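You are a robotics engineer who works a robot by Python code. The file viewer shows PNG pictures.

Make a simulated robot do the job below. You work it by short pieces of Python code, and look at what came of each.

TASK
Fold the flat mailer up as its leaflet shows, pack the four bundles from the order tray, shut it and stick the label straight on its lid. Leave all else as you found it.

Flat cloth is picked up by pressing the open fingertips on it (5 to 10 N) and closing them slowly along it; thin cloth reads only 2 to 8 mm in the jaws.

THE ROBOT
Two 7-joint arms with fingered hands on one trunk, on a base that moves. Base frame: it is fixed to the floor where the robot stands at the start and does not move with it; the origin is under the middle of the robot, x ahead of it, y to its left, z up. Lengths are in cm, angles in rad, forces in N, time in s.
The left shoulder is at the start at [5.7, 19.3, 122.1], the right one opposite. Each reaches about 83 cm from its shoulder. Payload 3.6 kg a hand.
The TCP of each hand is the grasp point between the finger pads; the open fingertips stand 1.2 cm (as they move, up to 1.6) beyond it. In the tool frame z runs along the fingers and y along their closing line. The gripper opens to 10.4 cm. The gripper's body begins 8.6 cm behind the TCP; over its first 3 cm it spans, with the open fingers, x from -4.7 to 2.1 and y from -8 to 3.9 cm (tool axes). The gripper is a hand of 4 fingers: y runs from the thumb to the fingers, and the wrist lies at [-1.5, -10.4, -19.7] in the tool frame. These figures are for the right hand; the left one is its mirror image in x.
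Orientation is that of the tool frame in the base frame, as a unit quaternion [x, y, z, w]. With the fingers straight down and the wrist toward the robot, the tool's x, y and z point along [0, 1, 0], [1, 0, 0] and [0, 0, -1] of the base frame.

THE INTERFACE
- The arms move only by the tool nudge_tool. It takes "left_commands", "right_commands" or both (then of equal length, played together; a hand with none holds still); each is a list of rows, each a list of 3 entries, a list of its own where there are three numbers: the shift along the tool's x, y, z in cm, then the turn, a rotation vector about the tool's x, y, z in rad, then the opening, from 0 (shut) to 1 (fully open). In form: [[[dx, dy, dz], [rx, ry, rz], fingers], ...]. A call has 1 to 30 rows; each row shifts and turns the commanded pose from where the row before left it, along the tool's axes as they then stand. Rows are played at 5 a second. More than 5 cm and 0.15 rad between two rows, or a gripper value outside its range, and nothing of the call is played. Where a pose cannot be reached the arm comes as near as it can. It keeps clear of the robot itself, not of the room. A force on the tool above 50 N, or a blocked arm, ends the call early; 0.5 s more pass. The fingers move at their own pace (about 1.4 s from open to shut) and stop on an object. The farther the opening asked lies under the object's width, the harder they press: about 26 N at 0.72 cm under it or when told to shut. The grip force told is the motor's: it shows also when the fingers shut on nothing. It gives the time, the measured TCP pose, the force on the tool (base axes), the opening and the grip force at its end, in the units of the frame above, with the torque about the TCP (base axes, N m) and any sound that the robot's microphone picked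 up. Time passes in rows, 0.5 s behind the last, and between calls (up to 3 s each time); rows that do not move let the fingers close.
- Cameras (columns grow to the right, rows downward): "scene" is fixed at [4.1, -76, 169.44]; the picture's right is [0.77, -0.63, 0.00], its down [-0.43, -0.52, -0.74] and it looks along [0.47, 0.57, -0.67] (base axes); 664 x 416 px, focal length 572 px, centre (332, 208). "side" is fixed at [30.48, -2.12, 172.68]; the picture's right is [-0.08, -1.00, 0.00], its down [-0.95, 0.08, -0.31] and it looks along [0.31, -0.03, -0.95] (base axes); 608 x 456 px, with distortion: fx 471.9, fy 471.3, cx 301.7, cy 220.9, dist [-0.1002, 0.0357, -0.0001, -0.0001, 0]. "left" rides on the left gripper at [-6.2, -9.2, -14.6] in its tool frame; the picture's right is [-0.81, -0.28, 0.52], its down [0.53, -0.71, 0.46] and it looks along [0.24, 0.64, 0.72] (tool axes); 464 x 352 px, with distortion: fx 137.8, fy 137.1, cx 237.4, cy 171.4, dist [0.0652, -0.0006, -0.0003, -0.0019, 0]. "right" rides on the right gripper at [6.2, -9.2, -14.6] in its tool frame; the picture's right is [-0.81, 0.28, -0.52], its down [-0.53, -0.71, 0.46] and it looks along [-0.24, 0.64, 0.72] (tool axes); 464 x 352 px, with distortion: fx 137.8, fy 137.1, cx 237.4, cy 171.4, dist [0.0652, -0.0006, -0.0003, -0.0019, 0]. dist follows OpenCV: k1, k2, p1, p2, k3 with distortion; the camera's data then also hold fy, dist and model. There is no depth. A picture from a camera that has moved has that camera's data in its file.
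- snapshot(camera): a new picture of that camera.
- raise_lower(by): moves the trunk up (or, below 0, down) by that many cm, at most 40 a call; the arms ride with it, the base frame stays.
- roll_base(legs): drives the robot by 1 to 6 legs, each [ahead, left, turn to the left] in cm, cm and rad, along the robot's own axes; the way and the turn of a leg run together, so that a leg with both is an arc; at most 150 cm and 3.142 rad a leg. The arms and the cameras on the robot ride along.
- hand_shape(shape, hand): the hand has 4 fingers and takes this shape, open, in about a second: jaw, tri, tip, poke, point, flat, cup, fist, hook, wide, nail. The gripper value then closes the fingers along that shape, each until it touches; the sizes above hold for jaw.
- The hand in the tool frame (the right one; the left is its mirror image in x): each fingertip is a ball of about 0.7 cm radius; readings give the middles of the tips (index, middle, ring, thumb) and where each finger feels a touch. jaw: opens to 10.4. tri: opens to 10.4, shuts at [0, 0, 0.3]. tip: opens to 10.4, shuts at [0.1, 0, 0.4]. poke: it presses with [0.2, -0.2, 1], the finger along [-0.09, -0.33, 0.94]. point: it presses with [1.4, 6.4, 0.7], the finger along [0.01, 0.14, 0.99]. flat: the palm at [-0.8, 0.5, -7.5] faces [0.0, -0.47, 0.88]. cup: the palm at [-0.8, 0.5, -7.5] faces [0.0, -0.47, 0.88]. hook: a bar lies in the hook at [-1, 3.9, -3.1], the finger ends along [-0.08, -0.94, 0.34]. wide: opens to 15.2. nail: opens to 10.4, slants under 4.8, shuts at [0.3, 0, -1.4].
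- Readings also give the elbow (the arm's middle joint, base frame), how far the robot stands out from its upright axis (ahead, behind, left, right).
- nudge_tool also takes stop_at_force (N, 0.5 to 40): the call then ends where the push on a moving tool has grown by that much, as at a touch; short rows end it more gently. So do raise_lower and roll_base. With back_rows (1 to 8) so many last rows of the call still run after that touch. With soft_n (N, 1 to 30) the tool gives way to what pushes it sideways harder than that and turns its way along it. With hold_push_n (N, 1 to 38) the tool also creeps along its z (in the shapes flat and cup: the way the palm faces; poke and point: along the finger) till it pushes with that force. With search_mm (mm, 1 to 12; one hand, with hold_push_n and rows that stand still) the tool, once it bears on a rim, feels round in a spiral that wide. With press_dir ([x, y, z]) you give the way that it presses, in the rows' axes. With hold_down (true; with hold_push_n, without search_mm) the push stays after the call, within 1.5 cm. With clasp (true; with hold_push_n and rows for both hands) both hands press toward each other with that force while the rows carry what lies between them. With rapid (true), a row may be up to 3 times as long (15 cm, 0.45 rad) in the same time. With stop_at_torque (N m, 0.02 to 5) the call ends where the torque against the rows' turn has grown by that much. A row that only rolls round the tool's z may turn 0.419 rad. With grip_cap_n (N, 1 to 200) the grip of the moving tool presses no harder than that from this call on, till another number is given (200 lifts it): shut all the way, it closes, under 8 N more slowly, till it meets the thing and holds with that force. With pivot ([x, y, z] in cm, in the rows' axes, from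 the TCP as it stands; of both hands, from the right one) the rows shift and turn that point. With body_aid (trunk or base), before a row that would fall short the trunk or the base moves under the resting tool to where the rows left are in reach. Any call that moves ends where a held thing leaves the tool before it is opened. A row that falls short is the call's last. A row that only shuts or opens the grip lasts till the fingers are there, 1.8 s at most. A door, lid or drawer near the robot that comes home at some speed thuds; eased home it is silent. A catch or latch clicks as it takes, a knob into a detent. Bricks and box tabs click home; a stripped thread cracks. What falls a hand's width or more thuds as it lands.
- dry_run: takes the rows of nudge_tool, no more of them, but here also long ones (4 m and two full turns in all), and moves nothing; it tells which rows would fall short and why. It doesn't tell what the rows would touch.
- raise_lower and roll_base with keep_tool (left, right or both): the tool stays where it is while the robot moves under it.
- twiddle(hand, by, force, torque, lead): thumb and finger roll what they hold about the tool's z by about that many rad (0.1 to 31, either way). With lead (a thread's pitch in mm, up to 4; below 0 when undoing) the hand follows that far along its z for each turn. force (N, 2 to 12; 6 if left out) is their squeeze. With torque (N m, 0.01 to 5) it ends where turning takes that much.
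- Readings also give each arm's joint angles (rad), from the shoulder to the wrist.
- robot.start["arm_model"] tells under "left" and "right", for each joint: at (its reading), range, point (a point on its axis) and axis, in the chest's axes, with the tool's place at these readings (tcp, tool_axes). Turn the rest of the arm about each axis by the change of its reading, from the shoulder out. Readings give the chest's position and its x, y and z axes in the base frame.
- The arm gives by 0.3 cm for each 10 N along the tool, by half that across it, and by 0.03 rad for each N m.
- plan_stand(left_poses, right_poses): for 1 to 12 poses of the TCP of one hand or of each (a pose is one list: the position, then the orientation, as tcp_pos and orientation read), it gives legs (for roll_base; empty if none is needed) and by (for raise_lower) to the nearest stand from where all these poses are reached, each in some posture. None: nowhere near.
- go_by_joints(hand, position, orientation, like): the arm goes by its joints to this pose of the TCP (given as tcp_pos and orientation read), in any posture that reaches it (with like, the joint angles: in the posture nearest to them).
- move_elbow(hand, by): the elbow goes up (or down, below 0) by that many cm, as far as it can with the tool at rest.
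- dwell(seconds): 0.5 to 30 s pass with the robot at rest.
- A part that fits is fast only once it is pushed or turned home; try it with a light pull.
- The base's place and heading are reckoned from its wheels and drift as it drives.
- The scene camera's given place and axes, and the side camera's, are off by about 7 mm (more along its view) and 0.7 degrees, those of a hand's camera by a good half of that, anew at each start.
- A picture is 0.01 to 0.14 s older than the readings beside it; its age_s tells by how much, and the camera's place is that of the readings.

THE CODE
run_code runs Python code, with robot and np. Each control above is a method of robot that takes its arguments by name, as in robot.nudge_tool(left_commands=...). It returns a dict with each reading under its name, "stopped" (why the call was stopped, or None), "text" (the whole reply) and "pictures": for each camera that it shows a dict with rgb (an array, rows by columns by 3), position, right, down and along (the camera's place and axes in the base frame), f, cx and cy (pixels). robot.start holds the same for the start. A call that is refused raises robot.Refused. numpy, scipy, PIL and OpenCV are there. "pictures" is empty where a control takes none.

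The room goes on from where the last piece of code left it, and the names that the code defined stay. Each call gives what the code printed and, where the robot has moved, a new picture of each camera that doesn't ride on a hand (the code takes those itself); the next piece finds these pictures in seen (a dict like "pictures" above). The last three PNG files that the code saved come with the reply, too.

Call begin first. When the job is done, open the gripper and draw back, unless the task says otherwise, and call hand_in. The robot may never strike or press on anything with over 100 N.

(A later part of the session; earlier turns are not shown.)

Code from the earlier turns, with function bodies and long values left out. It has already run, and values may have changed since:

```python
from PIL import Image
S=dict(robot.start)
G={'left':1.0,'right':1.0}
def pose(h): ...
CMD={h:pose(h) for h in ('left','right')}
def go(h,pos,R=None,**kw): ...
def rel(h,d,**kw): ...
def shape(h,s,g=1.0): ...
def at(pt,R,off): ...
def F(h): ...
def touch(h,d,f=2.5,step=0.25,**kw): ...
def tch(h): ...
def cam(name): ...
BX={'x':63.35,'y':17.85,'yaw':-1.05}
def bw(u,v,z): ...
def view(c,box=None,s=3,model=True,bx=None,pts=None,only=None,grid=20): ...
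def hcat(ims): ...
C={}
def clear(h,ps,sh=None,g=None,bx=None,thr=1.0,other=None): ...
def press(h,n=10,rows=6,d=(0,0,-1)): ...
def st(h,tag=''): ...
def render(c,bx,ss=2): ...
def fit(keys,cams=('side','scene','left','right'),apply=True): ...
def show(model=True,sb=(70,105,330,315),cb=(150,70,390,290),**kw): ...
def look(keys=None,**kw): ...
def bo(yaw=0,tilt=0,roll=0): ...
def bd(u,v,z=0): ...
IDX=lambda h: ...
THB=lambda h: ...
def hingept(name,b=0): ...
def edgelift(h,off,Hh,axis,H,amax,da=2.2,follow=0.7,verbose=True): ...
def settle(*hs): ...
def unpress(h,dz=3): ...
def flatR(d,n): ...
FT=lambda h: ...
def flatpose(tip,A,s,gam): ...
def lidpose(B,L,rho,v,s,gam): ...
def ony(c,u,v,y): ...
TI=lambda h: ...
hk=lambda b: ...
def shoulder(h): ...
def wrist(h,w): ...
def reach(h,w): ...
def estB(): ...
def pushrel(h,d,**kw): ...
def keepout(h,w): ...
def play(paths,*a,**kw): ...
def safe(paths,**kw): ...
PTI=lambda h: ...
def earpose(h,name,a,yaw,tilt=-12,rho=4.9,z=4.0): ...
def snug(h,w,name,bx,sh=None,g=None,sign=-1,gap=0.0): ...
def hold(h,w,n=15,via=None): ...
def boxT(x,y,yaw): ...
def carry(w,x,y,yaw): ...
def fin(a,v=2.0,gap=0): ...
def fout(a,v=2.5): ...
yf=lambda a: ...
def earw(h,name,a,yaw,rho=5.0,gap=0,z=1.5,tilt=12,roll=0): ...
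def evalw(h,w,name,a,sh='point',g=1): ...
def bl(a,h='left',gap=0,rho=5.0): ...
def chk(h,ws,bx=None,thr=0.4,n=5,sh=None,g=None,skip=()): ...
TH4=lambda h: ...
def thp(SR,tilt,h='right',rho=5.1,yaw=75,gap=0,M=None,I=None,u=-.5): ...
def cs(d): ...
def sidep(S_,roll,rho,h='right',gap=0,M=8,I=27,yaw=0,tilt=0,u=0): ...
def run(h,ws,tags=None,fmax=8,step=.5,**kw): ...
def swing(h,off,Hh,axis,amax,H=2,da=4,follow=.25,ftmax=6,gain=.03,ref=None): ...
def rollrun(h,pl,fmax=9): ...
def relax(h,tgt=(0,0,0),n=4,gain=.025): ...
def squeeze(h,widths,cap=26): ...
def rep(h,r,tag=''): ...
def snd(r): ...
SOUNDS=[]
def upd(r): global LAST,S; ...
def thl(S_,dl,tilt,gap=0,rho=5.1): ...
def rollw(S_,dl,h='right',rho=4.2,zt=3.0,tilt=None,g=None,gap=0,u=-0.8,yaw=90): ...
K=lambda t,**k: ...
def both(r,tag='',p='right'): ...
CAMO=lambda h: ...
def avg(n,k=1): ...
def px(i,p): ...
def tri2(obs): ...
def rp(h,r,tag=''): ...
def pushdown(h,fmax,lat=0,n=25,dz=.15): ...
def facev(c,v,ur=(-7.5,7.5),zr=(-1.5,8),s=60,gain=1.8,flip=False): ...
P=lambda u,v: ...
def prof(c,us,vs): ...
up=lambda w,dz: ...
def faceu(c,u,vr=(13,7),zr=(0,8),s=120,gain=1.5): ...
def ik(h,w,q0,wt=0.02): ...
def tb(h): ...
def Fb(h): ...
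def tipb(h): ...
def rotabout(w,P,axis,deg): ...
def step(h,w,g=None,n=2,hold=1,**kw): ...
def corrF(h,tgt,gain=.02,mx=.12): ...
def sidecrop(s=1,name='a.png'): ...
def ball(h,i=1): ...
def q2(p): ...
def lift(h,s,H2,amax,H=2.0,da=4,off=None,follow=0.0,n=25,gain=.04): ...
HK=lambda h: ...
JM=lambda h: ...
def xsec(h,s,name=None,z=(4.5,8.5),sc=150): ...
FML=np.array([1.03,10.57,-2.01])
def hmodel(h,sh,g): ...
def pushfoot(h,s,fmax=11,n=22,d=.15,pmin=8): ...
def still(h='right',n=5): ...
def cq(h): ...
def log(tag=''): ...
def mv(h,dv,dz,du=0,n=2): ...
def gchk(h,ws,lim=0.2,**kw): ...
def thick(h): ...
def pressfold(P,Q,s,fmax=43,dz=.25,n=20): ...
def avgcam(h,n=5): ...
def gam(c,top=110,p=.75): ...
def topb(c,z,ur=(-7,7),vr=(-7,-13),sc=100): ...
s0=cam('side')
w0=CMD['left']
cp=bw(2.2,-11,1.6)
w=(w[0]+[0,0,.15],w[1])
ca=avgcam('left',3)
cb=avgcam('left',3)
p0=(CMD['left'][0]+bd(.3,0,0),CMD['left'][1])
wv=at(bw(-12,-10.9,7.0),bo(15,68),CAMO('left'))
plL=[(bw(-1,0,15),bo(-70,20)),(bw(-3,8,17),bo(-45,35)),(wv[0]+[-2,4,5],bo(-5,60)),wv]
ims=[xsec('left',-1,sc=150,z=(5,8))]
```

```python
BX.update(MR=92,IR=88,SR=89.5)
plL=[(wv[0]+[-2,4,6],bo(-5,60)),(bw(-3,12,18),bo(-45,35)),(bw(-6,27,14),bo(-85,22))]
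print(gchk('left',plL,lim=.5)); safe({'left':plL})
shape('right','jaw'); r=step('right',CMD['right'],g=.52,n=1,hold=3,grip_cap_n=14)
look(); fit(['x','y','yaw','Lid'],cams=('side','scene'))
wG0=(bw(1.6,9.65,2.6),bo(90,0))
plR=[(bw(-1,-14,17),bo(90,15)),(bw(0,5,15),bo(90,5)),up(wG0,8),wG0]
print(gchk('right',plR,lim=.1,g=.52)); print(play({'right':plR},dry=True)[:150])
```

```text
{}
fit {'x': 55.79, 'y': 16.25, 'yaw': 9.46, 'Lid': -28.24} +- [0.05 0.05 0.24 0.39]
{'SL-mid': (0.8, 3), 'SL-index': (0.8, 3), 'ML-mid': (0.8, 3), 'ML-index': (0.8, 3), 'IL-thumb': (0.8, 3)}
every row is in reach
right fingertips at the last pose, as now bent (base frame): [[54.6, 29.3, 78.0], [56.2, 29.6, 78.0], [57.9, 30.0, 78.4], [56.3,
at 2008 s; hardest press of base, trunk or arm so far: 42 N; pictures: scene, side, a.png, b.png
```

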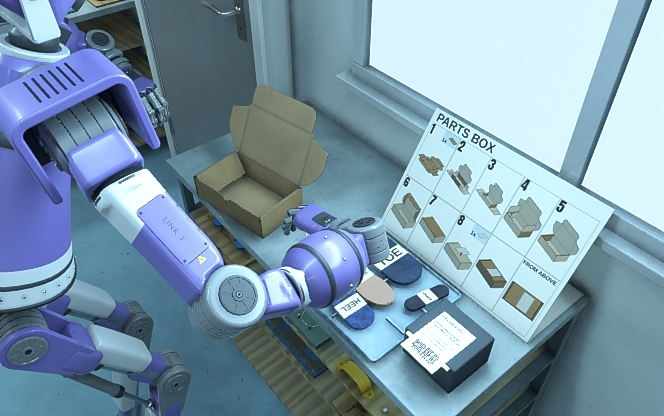

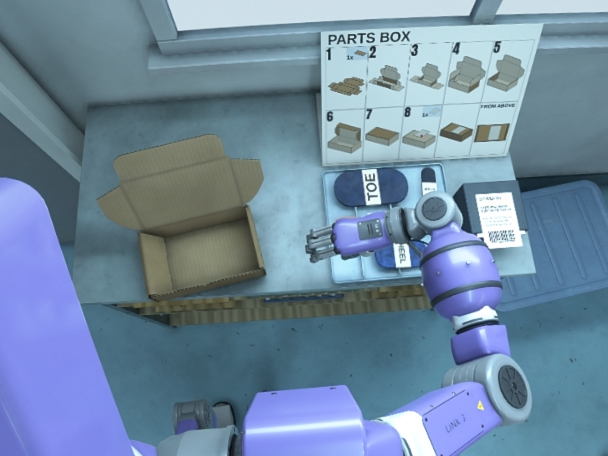

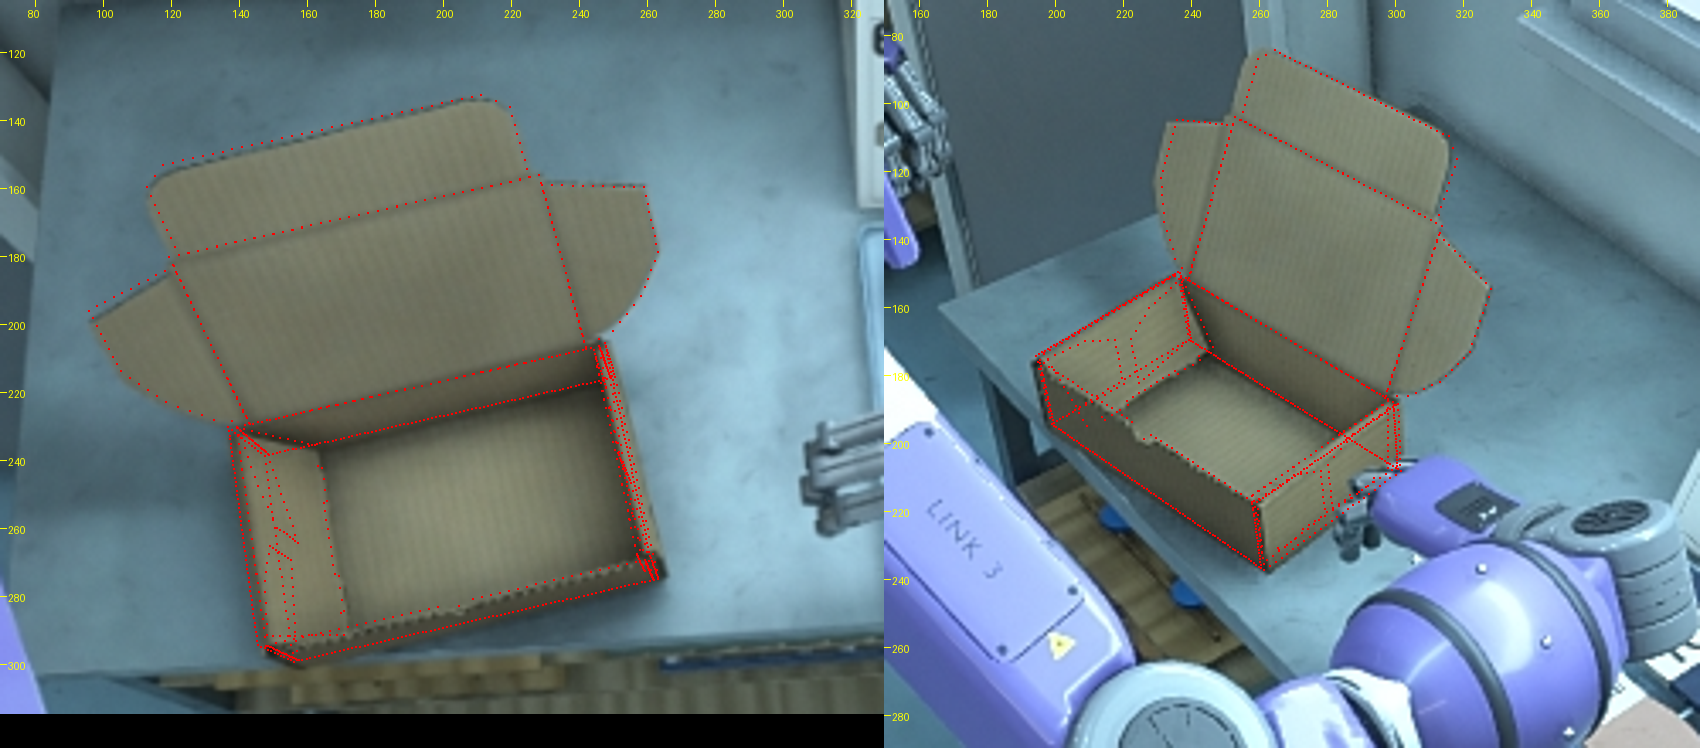

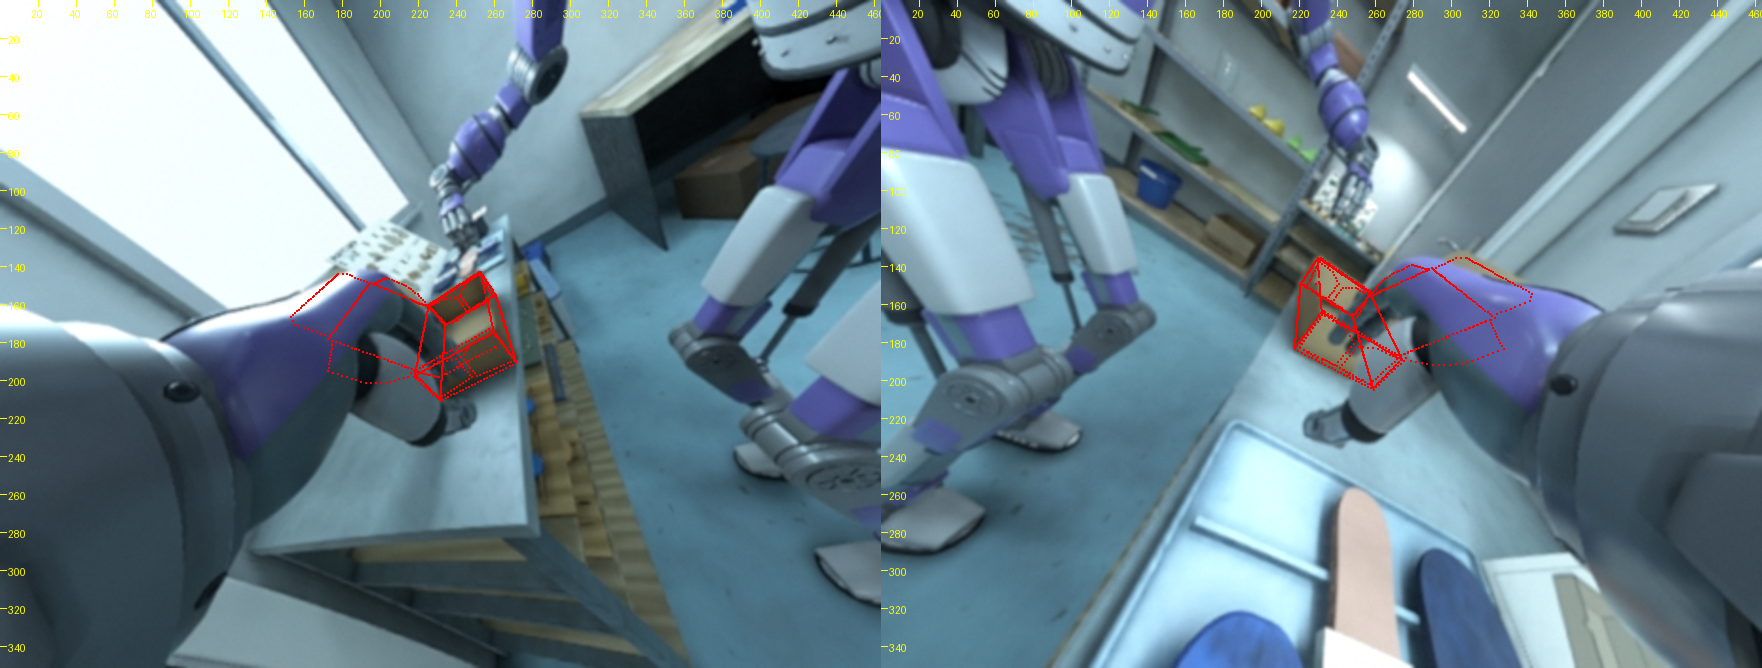

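```python
fit(['x','y','yaw','Lid','T','WL','WR'],cams=('side','scene'))
wG0=(bw(1.6,9.6,2.6),bo(90,0))
plR=[(bw(-1,-14,17),bo(90,15)),(bw(0,5,15),bo(90,5)),up(wG0,8)]
safe({'right':plR}); safe({'right':[wG0]},step=1); settle('right'); print(Fb('right'),tb('right'))
for g,v,z in ((.42,9.6,2.55),(.32,9.95,2.3),(.22,10.4,2.05),(.14,10.75,1.9),(0,10.85,1.85)):
    r=step('right',(bw(1.6,v,z),bo(90,0)),g=g,n=3,hold=4 if g else 9,grip_cap_n=7); print(g,Fb('right'),[a[1:] if a else None for a in tb('right')],thick('right'),S['right_gripper_width'],S['right_grasp_force'])
look(); fit(['x','y','yaw'],cams=('side','scene')); show()
```

```text
fit {'x': 55.76, 'y': 16.22, 'yaw': 9.8, 'Lid': -28.08, 'T': -1.43, 'WL': -5.31, 'WR': 0.9} +- [0.05 0.05 0.25 0.4  1.67 2.25 2.66]
[ 0.3 -0.5  0.2] []
0.42 [-0.   0.3  0.2] [] None 4.32 0.1
0.32 [-1.  -0.3  1.1] [] None 3.35 0.1
0.22 [-0.4  0.1  0.7] [None, None, [11.02, 2.1], [9.6, 2.0]] 1.42 1.89 1.7
0.14 [-1.2 -0.3 -0.2] [[11.03, 1.74], None, None, [9.96, 1.84]] 1.07 1.19 0.3
0 [ 1.  -1.2  1. ] [[11.13, 1.84], [11.16, 1.76], None, [10.18, 1.92]] 0.96 0.64 7.5
fit {'x': 55.87, 'y': 15.92, 'yaw': 10.06} +- [0.06 0.06 0.27]
at 2024 s; hardest press of base, trunk or arm so far: 42 N; pictures: scene, side, a.png, b.png
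```

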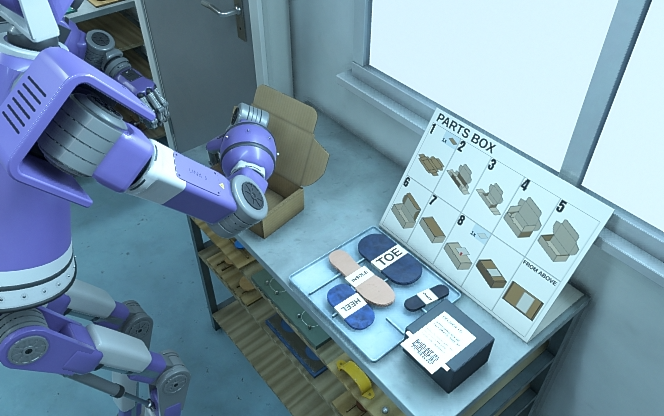

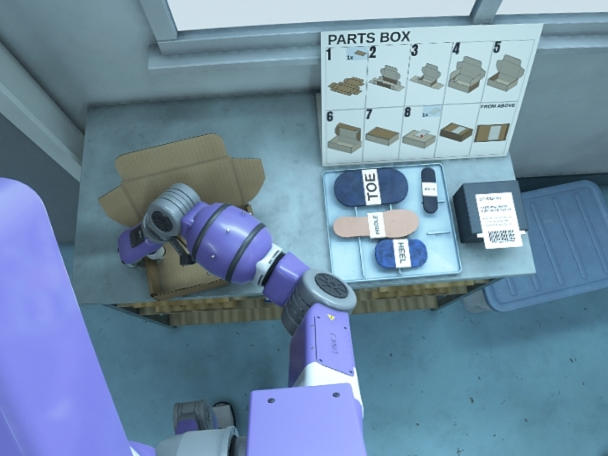

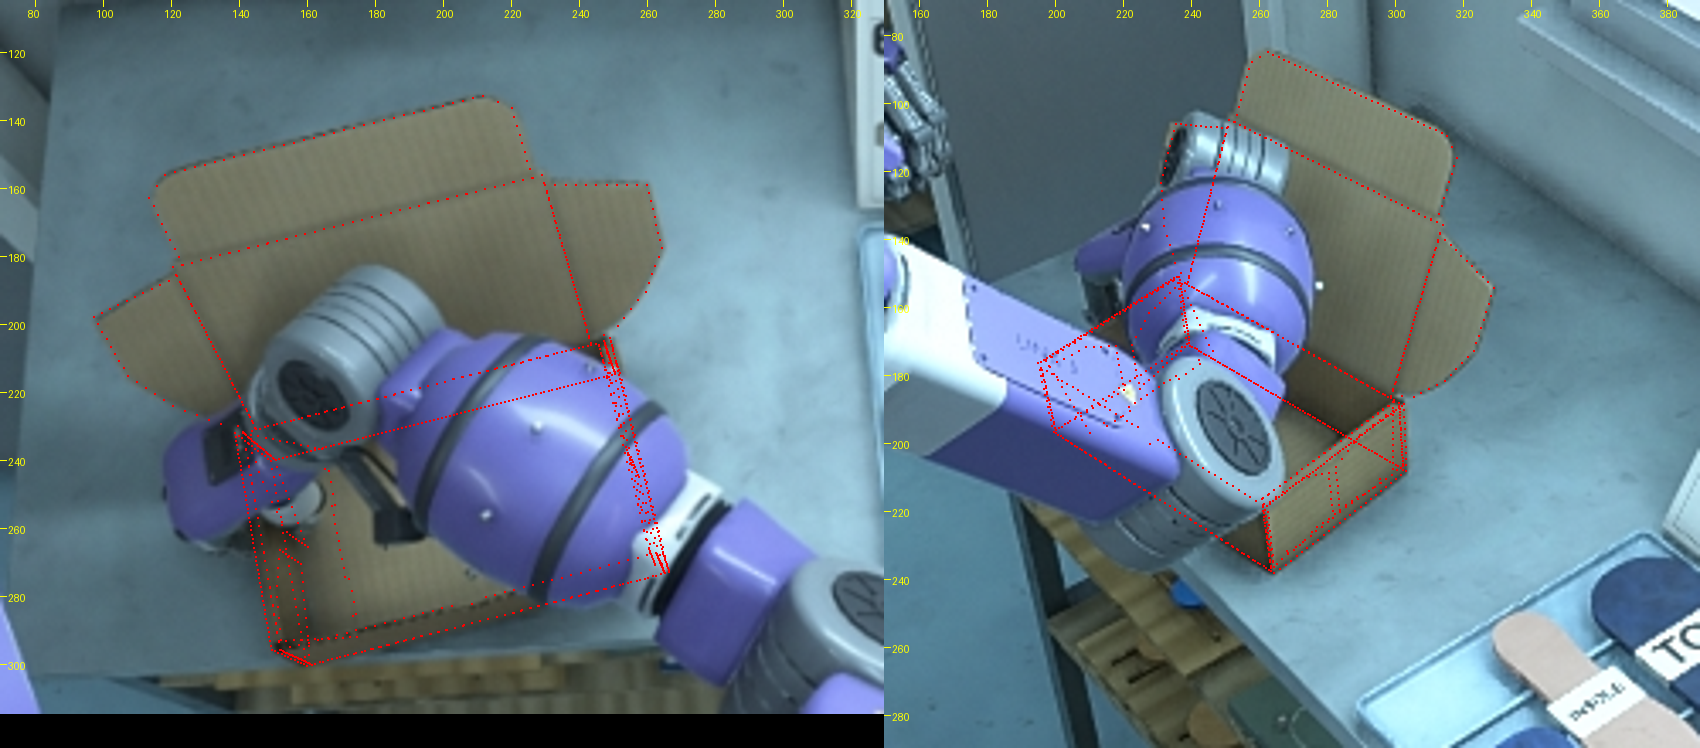

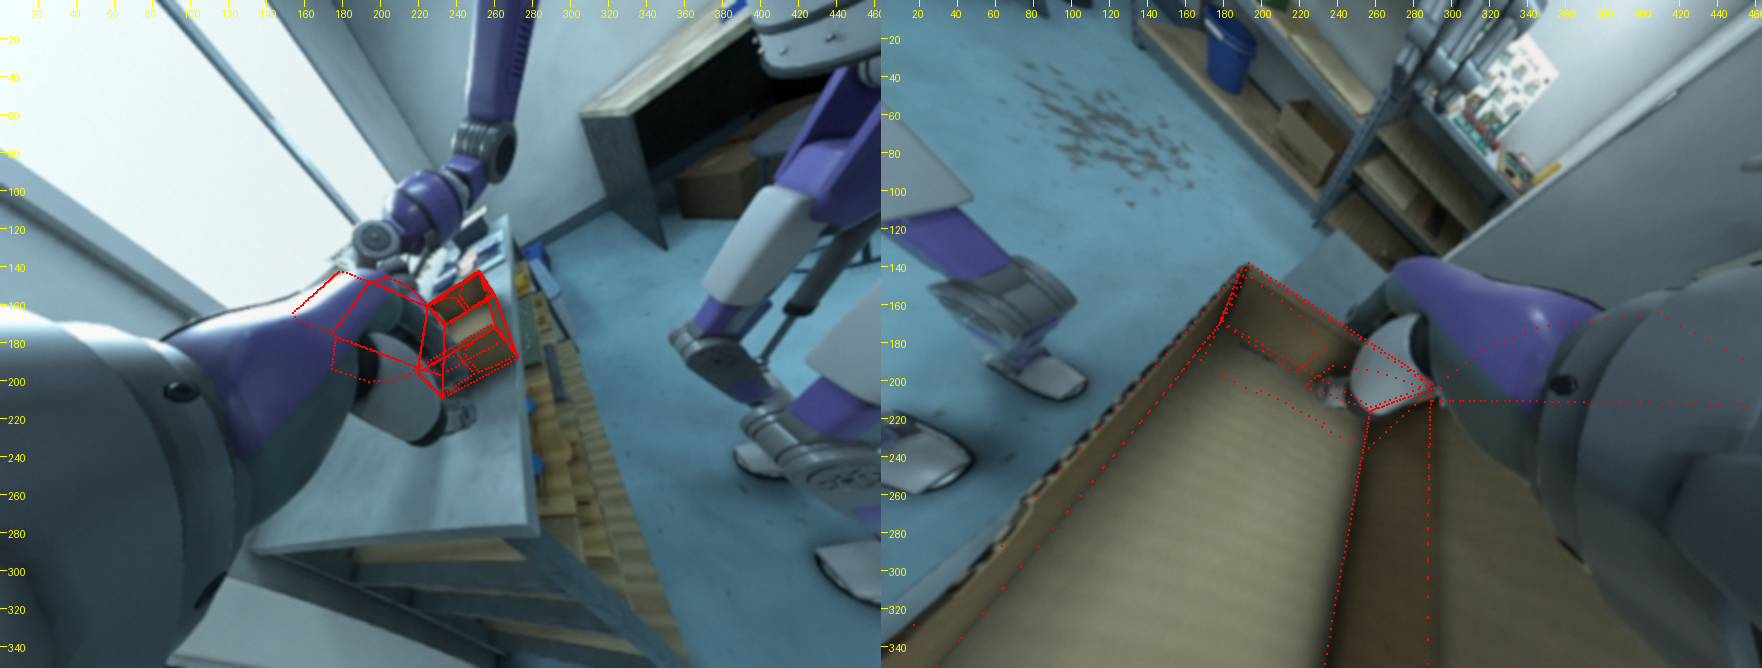

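```python
BX.update(ML=70,IL=110,SL=90)
r=step('right',CMD['right'],g=0,n=1,hold=3,grip_cap_n=11)
w=carry(CMD['right'],58.3,15.5,-1.0)
r=play({'right':[w]},step=.4,rstep=.025,quiet=True); print(r['stopped'],Fb('right'))
BX.update(x=58.3,y=15.5,yaw=0); C['side']=cam('side'); C['scene']=cam('scene'); fit(['x','y','yaw'],cams=('side','scene')); print(tb('right'))
shape('left','flat')
wP=at(bw(-3.45,8.9,7.1),bo(-87,26),FML); a1=(wP[0]+bd(-4,7,6),wP[1])
pl2=[a1,(wP[0]+bd(-2,0,3),wP[1]),up(wP,1.8)]; print(chk('left',pl2,thr=1.0)); print(play({'left':pl2},dry=True)[:120])
show()
```

```text
None [-1.4 -0.1  2. ]
fit {'x': 58.1, 'y': 15.54, 'yaw': -0.75} +- [0.06 0.06 0.26]
[[1.39, 11.39, 1.64], [3.08, 11.38, 1.62], None, [1.96, 10.43, 1.83]]
{'HH mid/thumb': (1.0, 2), 'ML-index': (0.9, 2), 'IL-index': (0.9, 2), 'HH mid/index': (0.6, 2)}
every row is in reach
left fingertips at the last pose, as now bent (base frame): [[52.4, 25.6, 84.5], [54.7, 24.8, 83.8
at 2029 s; hardest press of base, trunk or arm so far: 42 N; pictures: scene, side, a.png, b.png
```

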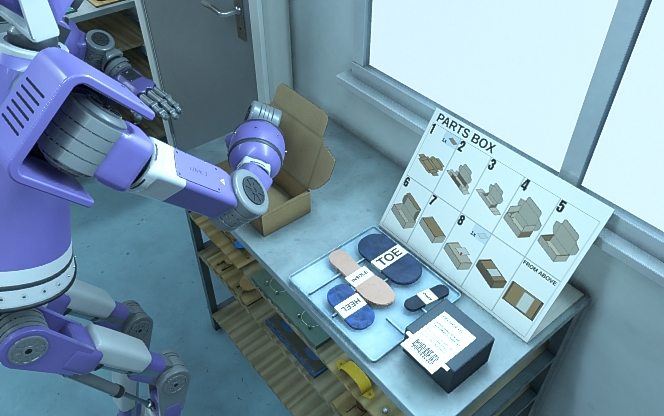

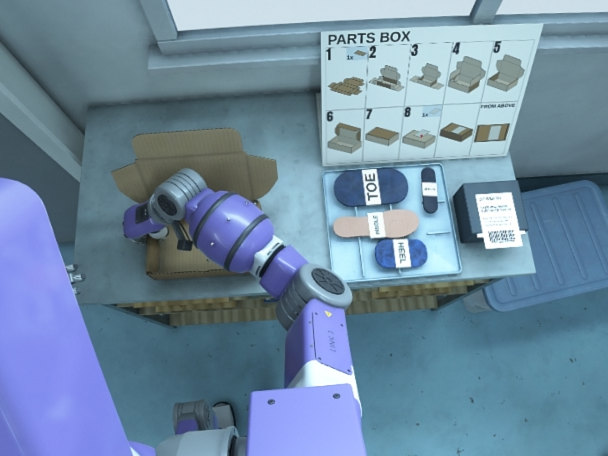

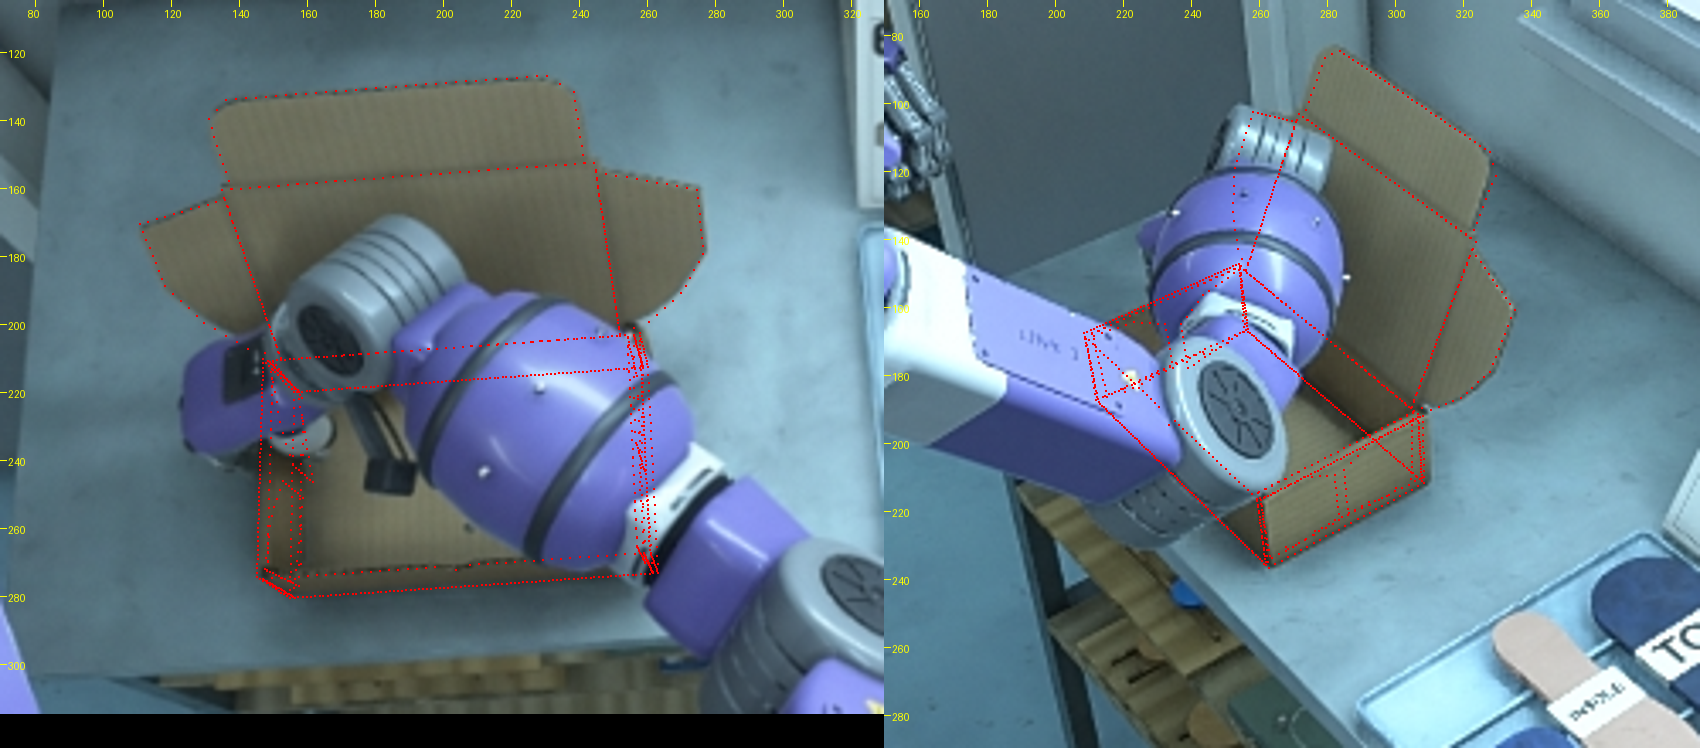

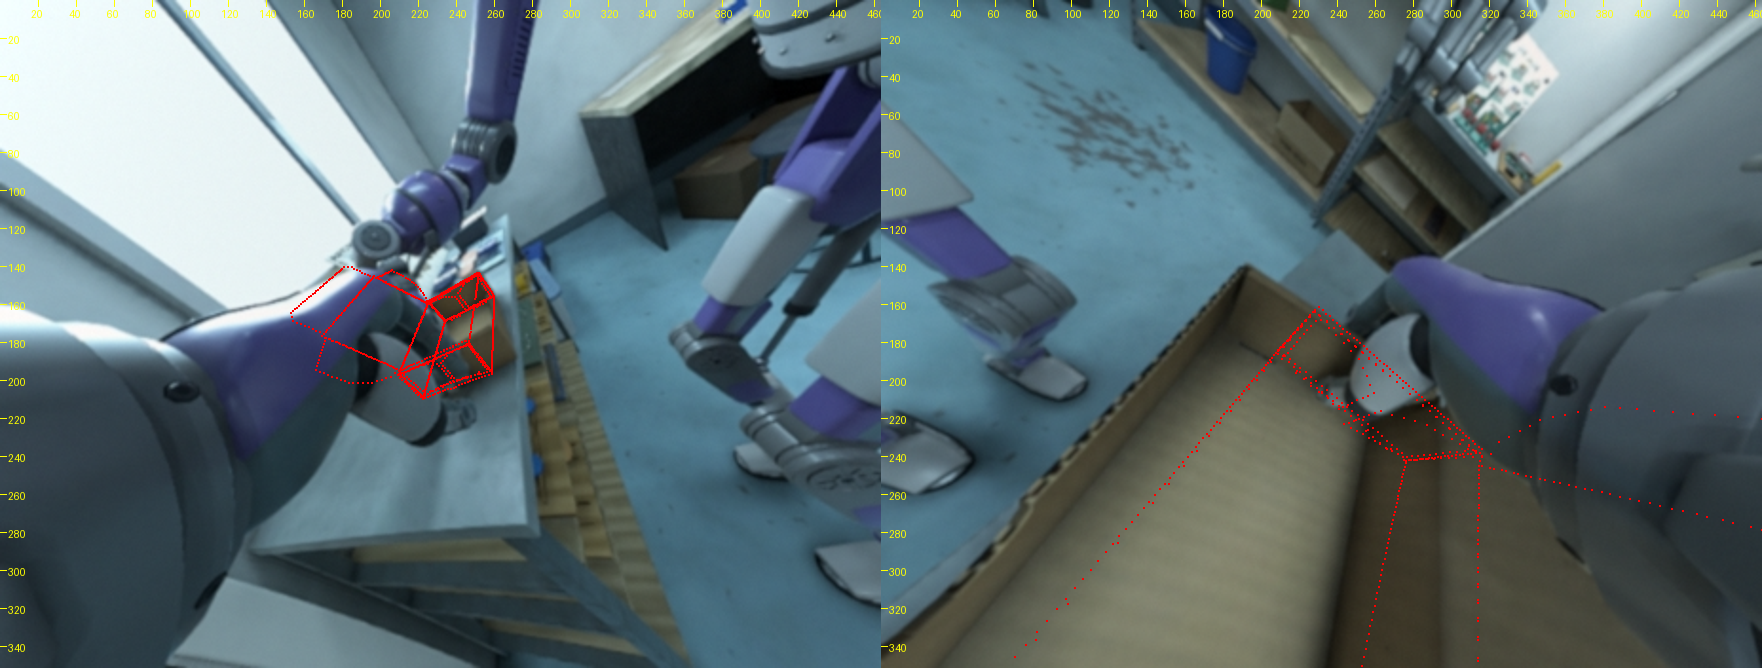

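```python
safe({'left':pl2[:1]}); safe({'left':pl2[1:]},step=1.5); settle('left')
r=step('right',CMD['right'],g=0,n=1,hold=4,grip_cap_n=5)
r=touch('left',[0,0,-2.2],f=2,step=.2); still('left'); print('P',Fb('left'),tb('left'),'Q',Fb('right'),tb('right'))
pressfold('left','right',1,fmax=25,dz=.25)
```

```text
P [-0.1 -1.8  3.1] [[-5.69, 10.74, 6.79], None, [-1.24, 10.61, 6.8], None] Q [0.7 1.2 1. ] [[1.32, 11.41, 1.62], [3.0, 11.32, 1.72], [4.71, 11.29, 2.09], [2.0, 10.37, 1.76]]
0 P [-0.5 -0.2  4.2] 2 [-3.48 10.72  6.84] Q [ 0.7 -0.3  0.3] 0.9 0.64 4.7
1 P [-0.5 -1.5  6.7] 2 [-3.52 10.74  6.92] Q [ 1.1  0.9 -0.2] 0.98 0.64 4.9
2 P [-0.2 -0.6 10.7] 2 [-3.43 10.68  6.72] Q [ 1.1  1.2 -0.4] 0.91 0.63 4.7
  ** SOUND heard: click, click
3 P [-0.6 -1.3 12.2] 2 [-3.62 10.78  6.92] Q [2.  1.  0.3] 0.97 0.62 5.7
at 2044 s; hardest press of base, trunk or arm so far: 42 N; pictures: scene, side
```

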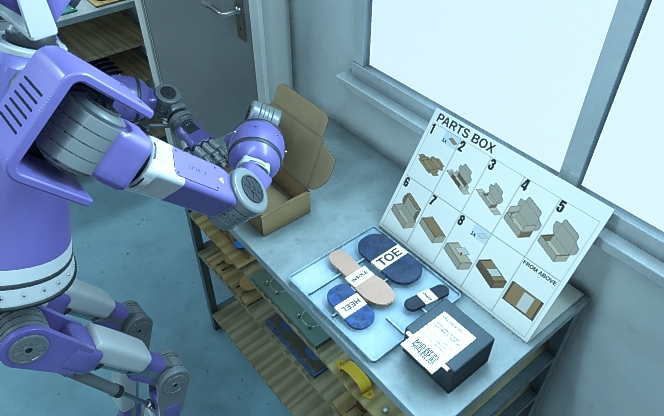

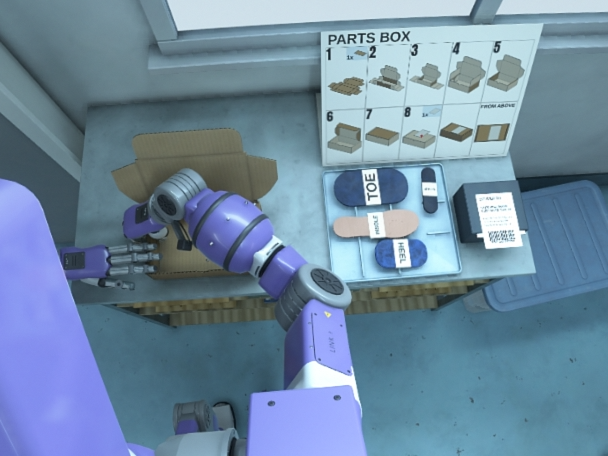

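```python
import inspect
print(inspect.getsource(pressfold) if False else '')
SOUNDS.clear()
pressfold('left','right',1,fmax=26)
print(SOUNDS)
print(Fb('left'),Fb('right'))
```

```text
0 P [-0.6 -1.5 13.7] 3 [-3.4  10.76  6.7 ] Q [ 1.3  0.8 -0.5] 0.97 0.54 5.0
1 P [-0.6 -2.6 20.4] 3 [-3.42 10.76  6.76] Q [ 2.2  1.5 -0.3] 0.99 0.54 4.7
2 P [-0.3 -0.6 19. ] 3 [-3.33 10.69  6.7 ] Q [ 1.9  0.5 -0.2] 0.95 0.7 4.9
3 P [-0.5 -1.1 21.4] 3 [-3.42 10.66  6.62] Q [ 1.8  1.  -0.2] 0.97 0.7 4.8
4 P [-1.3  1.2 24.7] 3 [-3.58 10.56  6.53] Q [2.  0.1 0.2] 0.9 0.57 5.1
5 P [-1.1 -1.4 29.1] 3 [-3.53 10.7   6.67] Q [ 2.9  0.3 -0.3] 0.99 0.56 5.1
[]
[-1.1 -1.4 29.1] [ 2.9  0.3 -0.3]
at 2053 s; hardest press of base, trunk or arm so far: 42 N; pictures: scene, side
```

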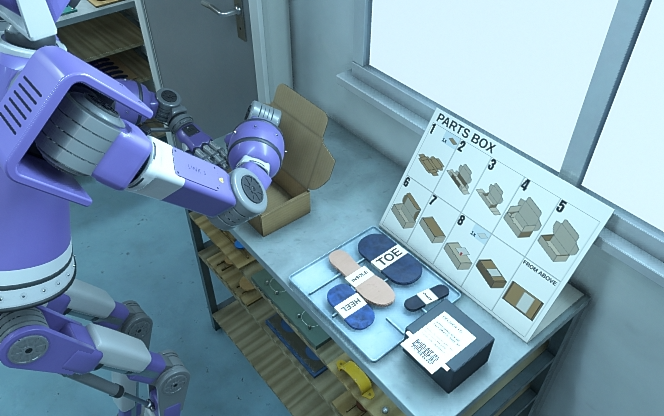

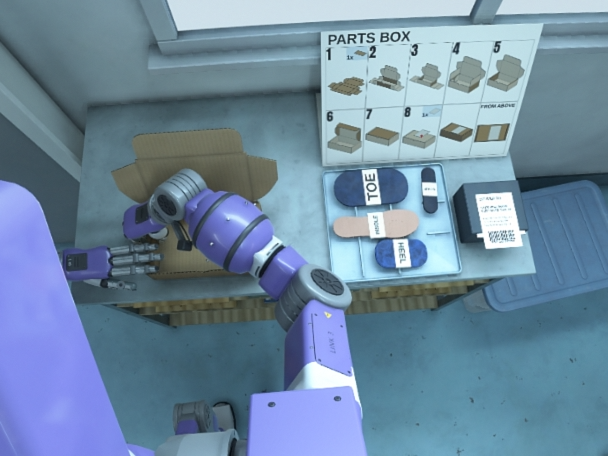

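```python
for i in range(2):
    r=robot.dwell(seconds=30); upd(r); print(Fb('left'),Fb('right'),SOUNDS)
print(pose('right'),pose('left'))
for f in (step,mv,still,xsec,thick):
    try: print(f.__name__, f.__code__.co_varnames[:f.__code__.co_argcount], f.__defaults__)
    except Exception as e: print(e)
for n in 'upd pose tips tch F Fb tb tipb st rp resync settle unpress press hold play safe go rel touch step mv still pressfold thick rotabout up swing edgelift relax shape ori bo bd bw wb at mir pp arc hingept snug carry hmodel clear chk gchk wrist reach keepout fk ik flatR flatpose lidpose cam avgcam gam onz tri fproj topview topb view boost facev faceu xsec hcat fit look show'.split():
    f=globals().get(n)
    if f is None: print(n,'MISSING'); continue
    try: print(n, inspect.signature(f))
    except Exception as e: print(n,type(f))
```

```text
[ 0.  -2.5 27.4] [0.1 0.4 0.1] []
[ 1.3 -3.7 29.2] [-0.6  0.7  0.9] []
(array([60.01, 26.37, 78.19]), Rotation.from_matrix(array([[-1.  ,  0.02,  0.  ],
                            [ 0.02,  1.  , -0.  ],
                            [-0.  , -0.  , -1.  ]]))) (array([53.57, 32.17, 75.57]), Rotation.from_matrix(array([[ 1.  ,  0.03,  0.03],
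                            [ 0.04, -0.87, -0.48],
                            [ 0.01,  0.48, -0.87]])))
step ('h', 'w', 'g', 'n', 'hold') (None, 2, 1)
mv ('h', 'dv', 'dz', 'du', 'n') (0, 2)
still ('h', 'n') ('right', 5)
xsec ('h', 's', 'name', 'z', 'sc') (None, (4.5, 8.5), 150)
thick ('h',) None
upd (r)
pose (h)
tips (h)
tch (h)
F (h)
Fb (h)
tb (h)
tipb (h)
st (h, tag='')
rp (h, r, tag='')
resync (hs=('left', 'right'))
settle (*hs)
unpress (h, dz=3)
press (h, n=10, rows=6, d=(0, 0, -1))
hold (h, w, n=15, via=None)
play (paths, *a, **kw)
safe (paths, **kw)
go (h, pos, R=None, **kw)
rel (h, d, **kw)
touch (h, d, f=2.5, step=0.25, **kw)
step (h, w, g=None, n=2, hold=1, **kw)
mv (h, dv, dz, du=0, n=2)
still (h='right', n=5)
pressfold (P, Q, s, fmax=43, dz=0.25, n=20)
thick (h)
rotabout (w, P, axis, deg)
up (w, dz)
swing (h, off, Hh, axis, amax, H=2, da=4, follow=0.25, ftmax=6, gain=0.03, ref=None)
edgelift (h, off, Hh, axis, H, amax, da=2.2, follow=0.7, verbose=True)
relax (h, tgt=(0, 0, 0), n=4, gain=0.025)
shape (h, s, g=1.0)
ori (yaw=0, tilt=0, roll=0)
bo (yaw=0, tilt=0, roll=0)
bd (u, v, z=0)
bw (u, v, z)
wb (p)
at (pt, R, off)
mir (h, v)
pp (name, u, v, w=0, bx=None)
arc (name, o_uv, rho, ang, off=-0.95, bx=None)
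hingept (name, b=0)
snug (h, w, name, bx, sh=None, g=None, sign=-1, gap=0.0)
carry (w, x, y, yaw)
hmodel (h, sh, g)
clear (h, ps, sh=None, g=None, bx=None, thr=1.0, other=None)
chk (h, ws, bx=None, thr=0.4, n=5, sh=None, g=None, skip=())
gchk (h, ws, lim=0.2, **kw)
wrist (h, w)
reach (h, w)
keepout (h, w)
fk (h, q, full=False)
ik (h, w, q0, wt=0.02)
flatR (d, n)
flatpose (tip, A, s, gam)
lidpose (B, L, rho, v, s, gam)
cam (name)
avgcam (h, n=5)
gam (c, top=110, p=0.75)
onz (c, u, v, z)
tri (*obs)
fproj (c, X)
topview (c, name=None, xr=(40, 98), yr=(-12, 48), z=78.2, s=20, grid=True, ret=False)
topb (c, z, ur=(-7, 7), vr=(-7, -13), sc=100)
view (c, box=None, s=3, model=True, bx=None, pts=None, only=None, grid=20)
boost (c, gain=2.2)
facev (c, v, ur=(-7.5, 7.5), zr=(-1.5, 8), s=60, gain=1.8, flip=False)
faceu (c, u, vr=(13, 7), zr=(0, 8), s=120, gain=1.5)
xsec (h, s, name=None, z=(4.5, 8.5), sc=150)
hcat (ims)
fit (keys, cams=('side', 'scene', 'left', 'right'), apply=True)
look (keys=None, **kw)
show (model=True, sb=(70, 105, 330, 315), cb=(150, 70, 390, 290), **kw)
at 2113 s; hardest press of base, trunk or arm so far: 42 N; pictures: scene, side
```

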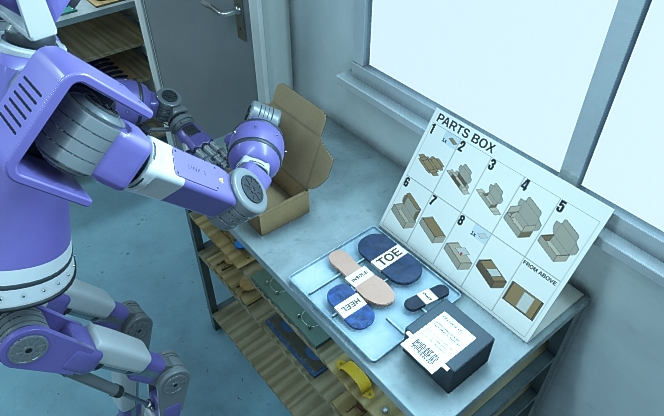

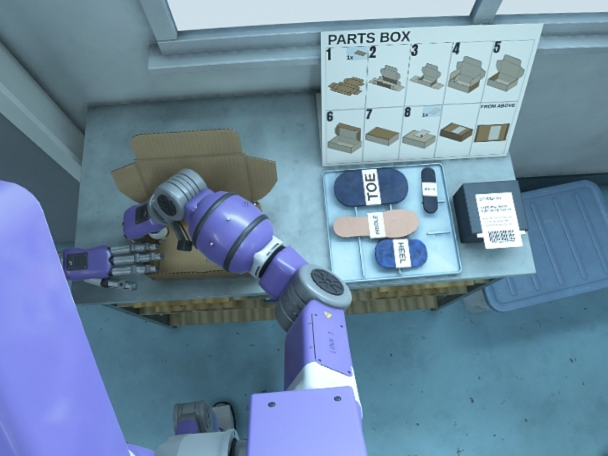

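```python
print(CMD['right'], G)
r=step('right',CMD['right'],g=0.28,n=5,hold=2)
print(Fb('left'),Fb('right'),tipb('right'),tch('right'),SOUNDS)
import dis,types
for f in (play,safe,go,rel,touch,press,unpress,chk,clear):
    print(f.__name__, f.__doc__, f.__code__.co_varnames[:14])
```

```text
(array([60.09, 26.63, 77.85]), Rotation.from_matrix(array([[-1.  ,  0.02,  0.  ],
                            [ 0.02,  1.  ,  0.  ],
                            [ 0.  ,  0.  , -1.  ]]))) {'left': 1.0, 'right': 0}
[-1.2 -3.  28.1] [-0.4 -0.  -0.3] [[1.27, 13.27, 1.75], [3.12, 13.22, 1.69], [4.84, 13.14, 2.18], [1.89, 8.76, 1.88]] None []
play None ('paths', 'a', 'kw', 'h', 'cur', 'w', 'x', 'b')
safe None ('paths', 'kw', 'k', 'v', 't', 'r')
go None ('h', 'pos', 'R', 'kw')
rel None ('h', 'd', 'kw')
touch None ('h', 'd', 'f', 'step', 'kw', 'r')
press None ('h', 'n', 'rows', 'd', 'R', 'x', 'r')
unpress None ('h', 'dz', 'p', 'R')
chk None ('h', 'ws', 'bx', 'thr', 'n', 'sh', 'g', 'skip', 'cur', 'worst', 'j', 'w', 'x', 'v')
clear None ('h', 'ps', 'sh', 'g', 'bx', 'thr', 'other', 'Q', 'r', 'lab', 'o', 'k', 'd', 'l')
at 2116 s; hardest press of base, trunk or arm so far: 42 N; pictures: scene, side
```

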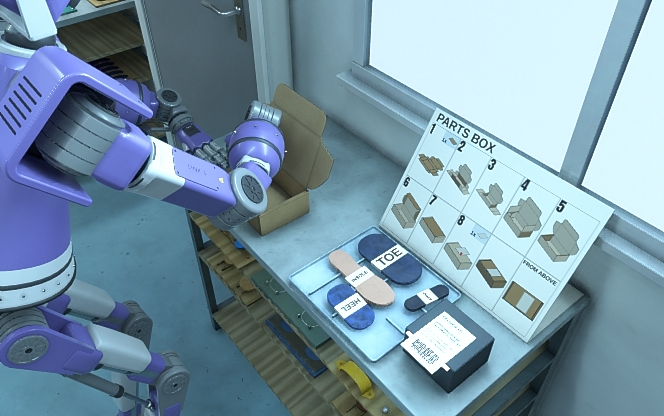

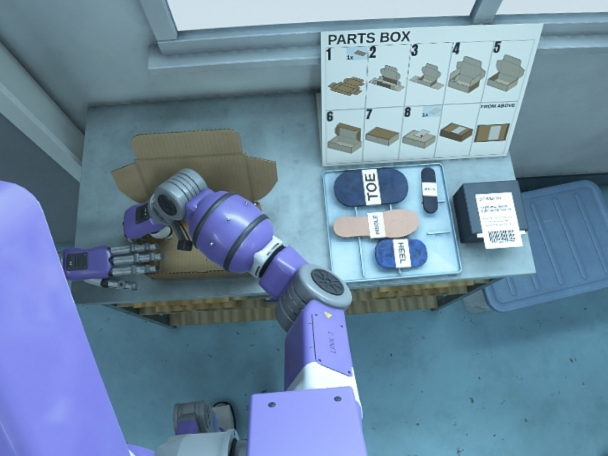

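```python
p,R=CMD['right']
print(chk('right',[(p+np.array([0,0,4.]),R),(p+np.array([0,0,9.5]),R)]))
for dz in (2,4,6.5,9.5):
    r=step('right',(p+np.array([0,0,dz]),R),n=3,hold=1,stop_at_force=4)
    print(dz,r['stopped'],Fb('right'),tch('right'),SOUNDS)
    if r['stopped']: break
else:
    for i in range(4):
        mv('left',0,0.5); print(Fb('left'),tipb('left'),SOUNDS)
```

```text
{'BL-thumb': (0.4, 0), 'HH index/mid': (0.9, 0)}
2 None [-0.1 -1.2  0.3] None []
4 None [0.2 0.5 0.1] None []
6.5 None [-0.6 -0.1  0.4] None []
9.5 None [-0.5 -0.6  0.2] None []
[-0.7 -2.  22. ] [[-5.56, 9.4, 6.16], [-3.4, 8.43, 6.55], [-1.14, 9.45, 6.52], [-8.72, 13.8, 6.48]] []
[ 0.1 -2.2 13.6] [[-5.6, 9.38, 6.43], [-3.32, 8.45, 6.49], [-1.23, 9.53, 6.51], [-8.7, 13.77, 6.61]] []
[ 1.3 -1.3  8.1] [[-5.65, 9.25, 6.45], [-3.42, 8.17, 6.46], [-1.17, 9.29, 6.42], [-8.75, 13.63, 6.69]] []
[ 1.2 -0.8  7.7] [[-5.74, 9.41, 6.84], [-3.51, 8.33, 6.85], [-1.36, 9.46, 6.78], [-8.83, 13.8, 7.11]] []
at 2129 s; hardest press of base, trunk or arm so far: 42 N; pictures: scene, side
```

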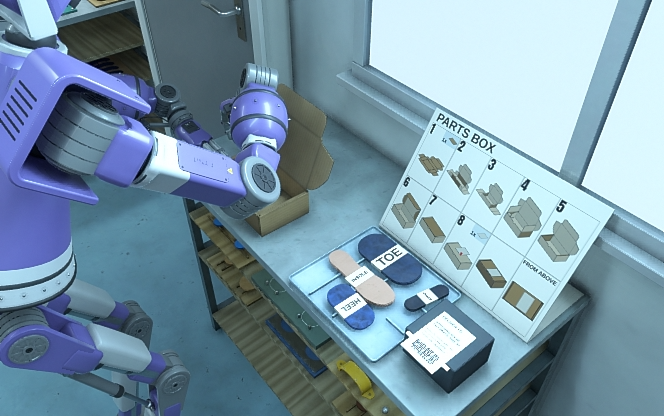

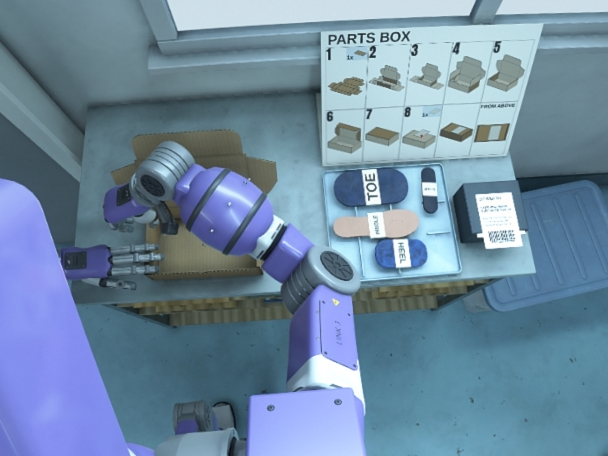

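```python
for i in range(5):
    mv('left',0,0.6); print(Fb('left'),tipb('left')[1],SOUNDS)
mv('left',0,3,n=3)
print(Fb('left'))
p,R=CMD['right']
w1=(bw(-4,-6,16),bo(45,0)); w2=(bw(-6,-24,16),bo(0,0))
print(chk('right',[w1,w2]))
print(reach('right',w1),reach('right',w2))
r=safe({'right':[w1,w2]})
st('right')
```

```text
[-0.7 -0.3  0.3] [-3.45, 8.27, 7.02] []
[-0.1 -0.  -0.1] [-3.52, 8.19, 7.59] []
[ 0.6 -0.2  0.2] [-3.48, 8.24, 8.15] []
[ 0.1  0.4 -0.4] [-3.48, 8.33, 8.8] []
[-0.1 -0.   0.3] [-3.63, 8.27, 9.38] []
[-0.8  0.8 -0.1]
{'HH index/mid': (0.4, 0)}
30.0 25.3
 R tcp [52.16 -8.34 92.48] F [ 0.1  0.3 -0.9] idx [54.47 -7.71 92.09] th [49.95 -8.28 92.2 ] None
at 2141 s; hardest press of base, trunk or arm so far: 42 N; pictures: scene, side
```

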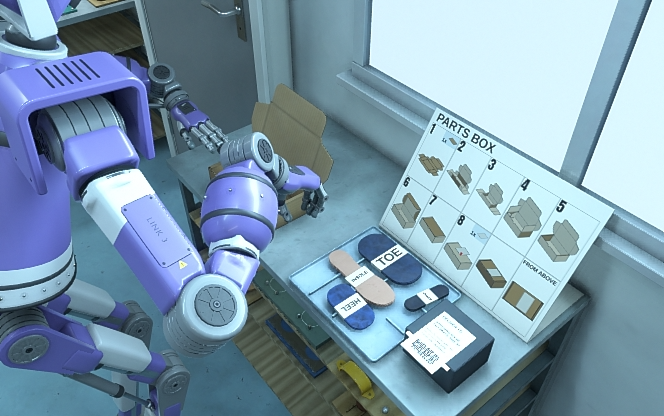

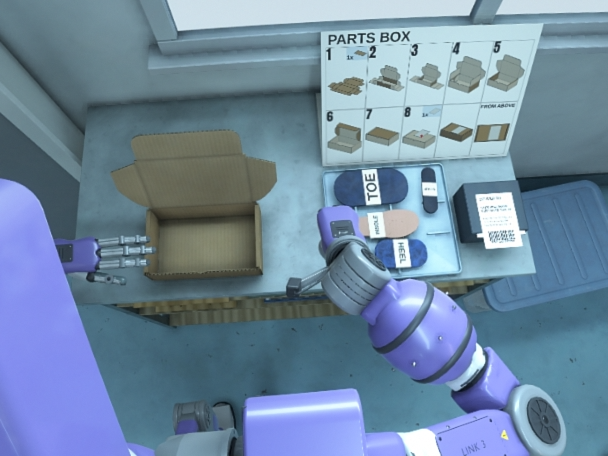

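```python
BX['ML']=90;BX['IL']=90
p,R=CMD['left']
wa=(p+np.array([-2,3,8.]),R)
r=safe({'left':[wa]})
shape('left','jaw',0.3)
wb_=at(bw(-12,11,12),bo(10,52),CAMO('left'))
wc=at(bw(-12,11,7.4),bo(10,52),CAMO('left'))
print(wc, reach('left',wb_),reach('left',wc))
print(chk('left',[wb_,wc]))
look()
```

```text
(array([62.19, 35.58, 81.66]), Rotation.from_matrix(array([[-0.16,  0.61,  0.78],
                            [ 0.99,  0.1 ,  0.13],
                            [ 0.  ,  0.79, -0.62]]))) 38.3 42.3
{}
at 2145 s; hardest press of base, trunk or arm so far: 42 N; pictures: scene, side, a.png, b.png
```

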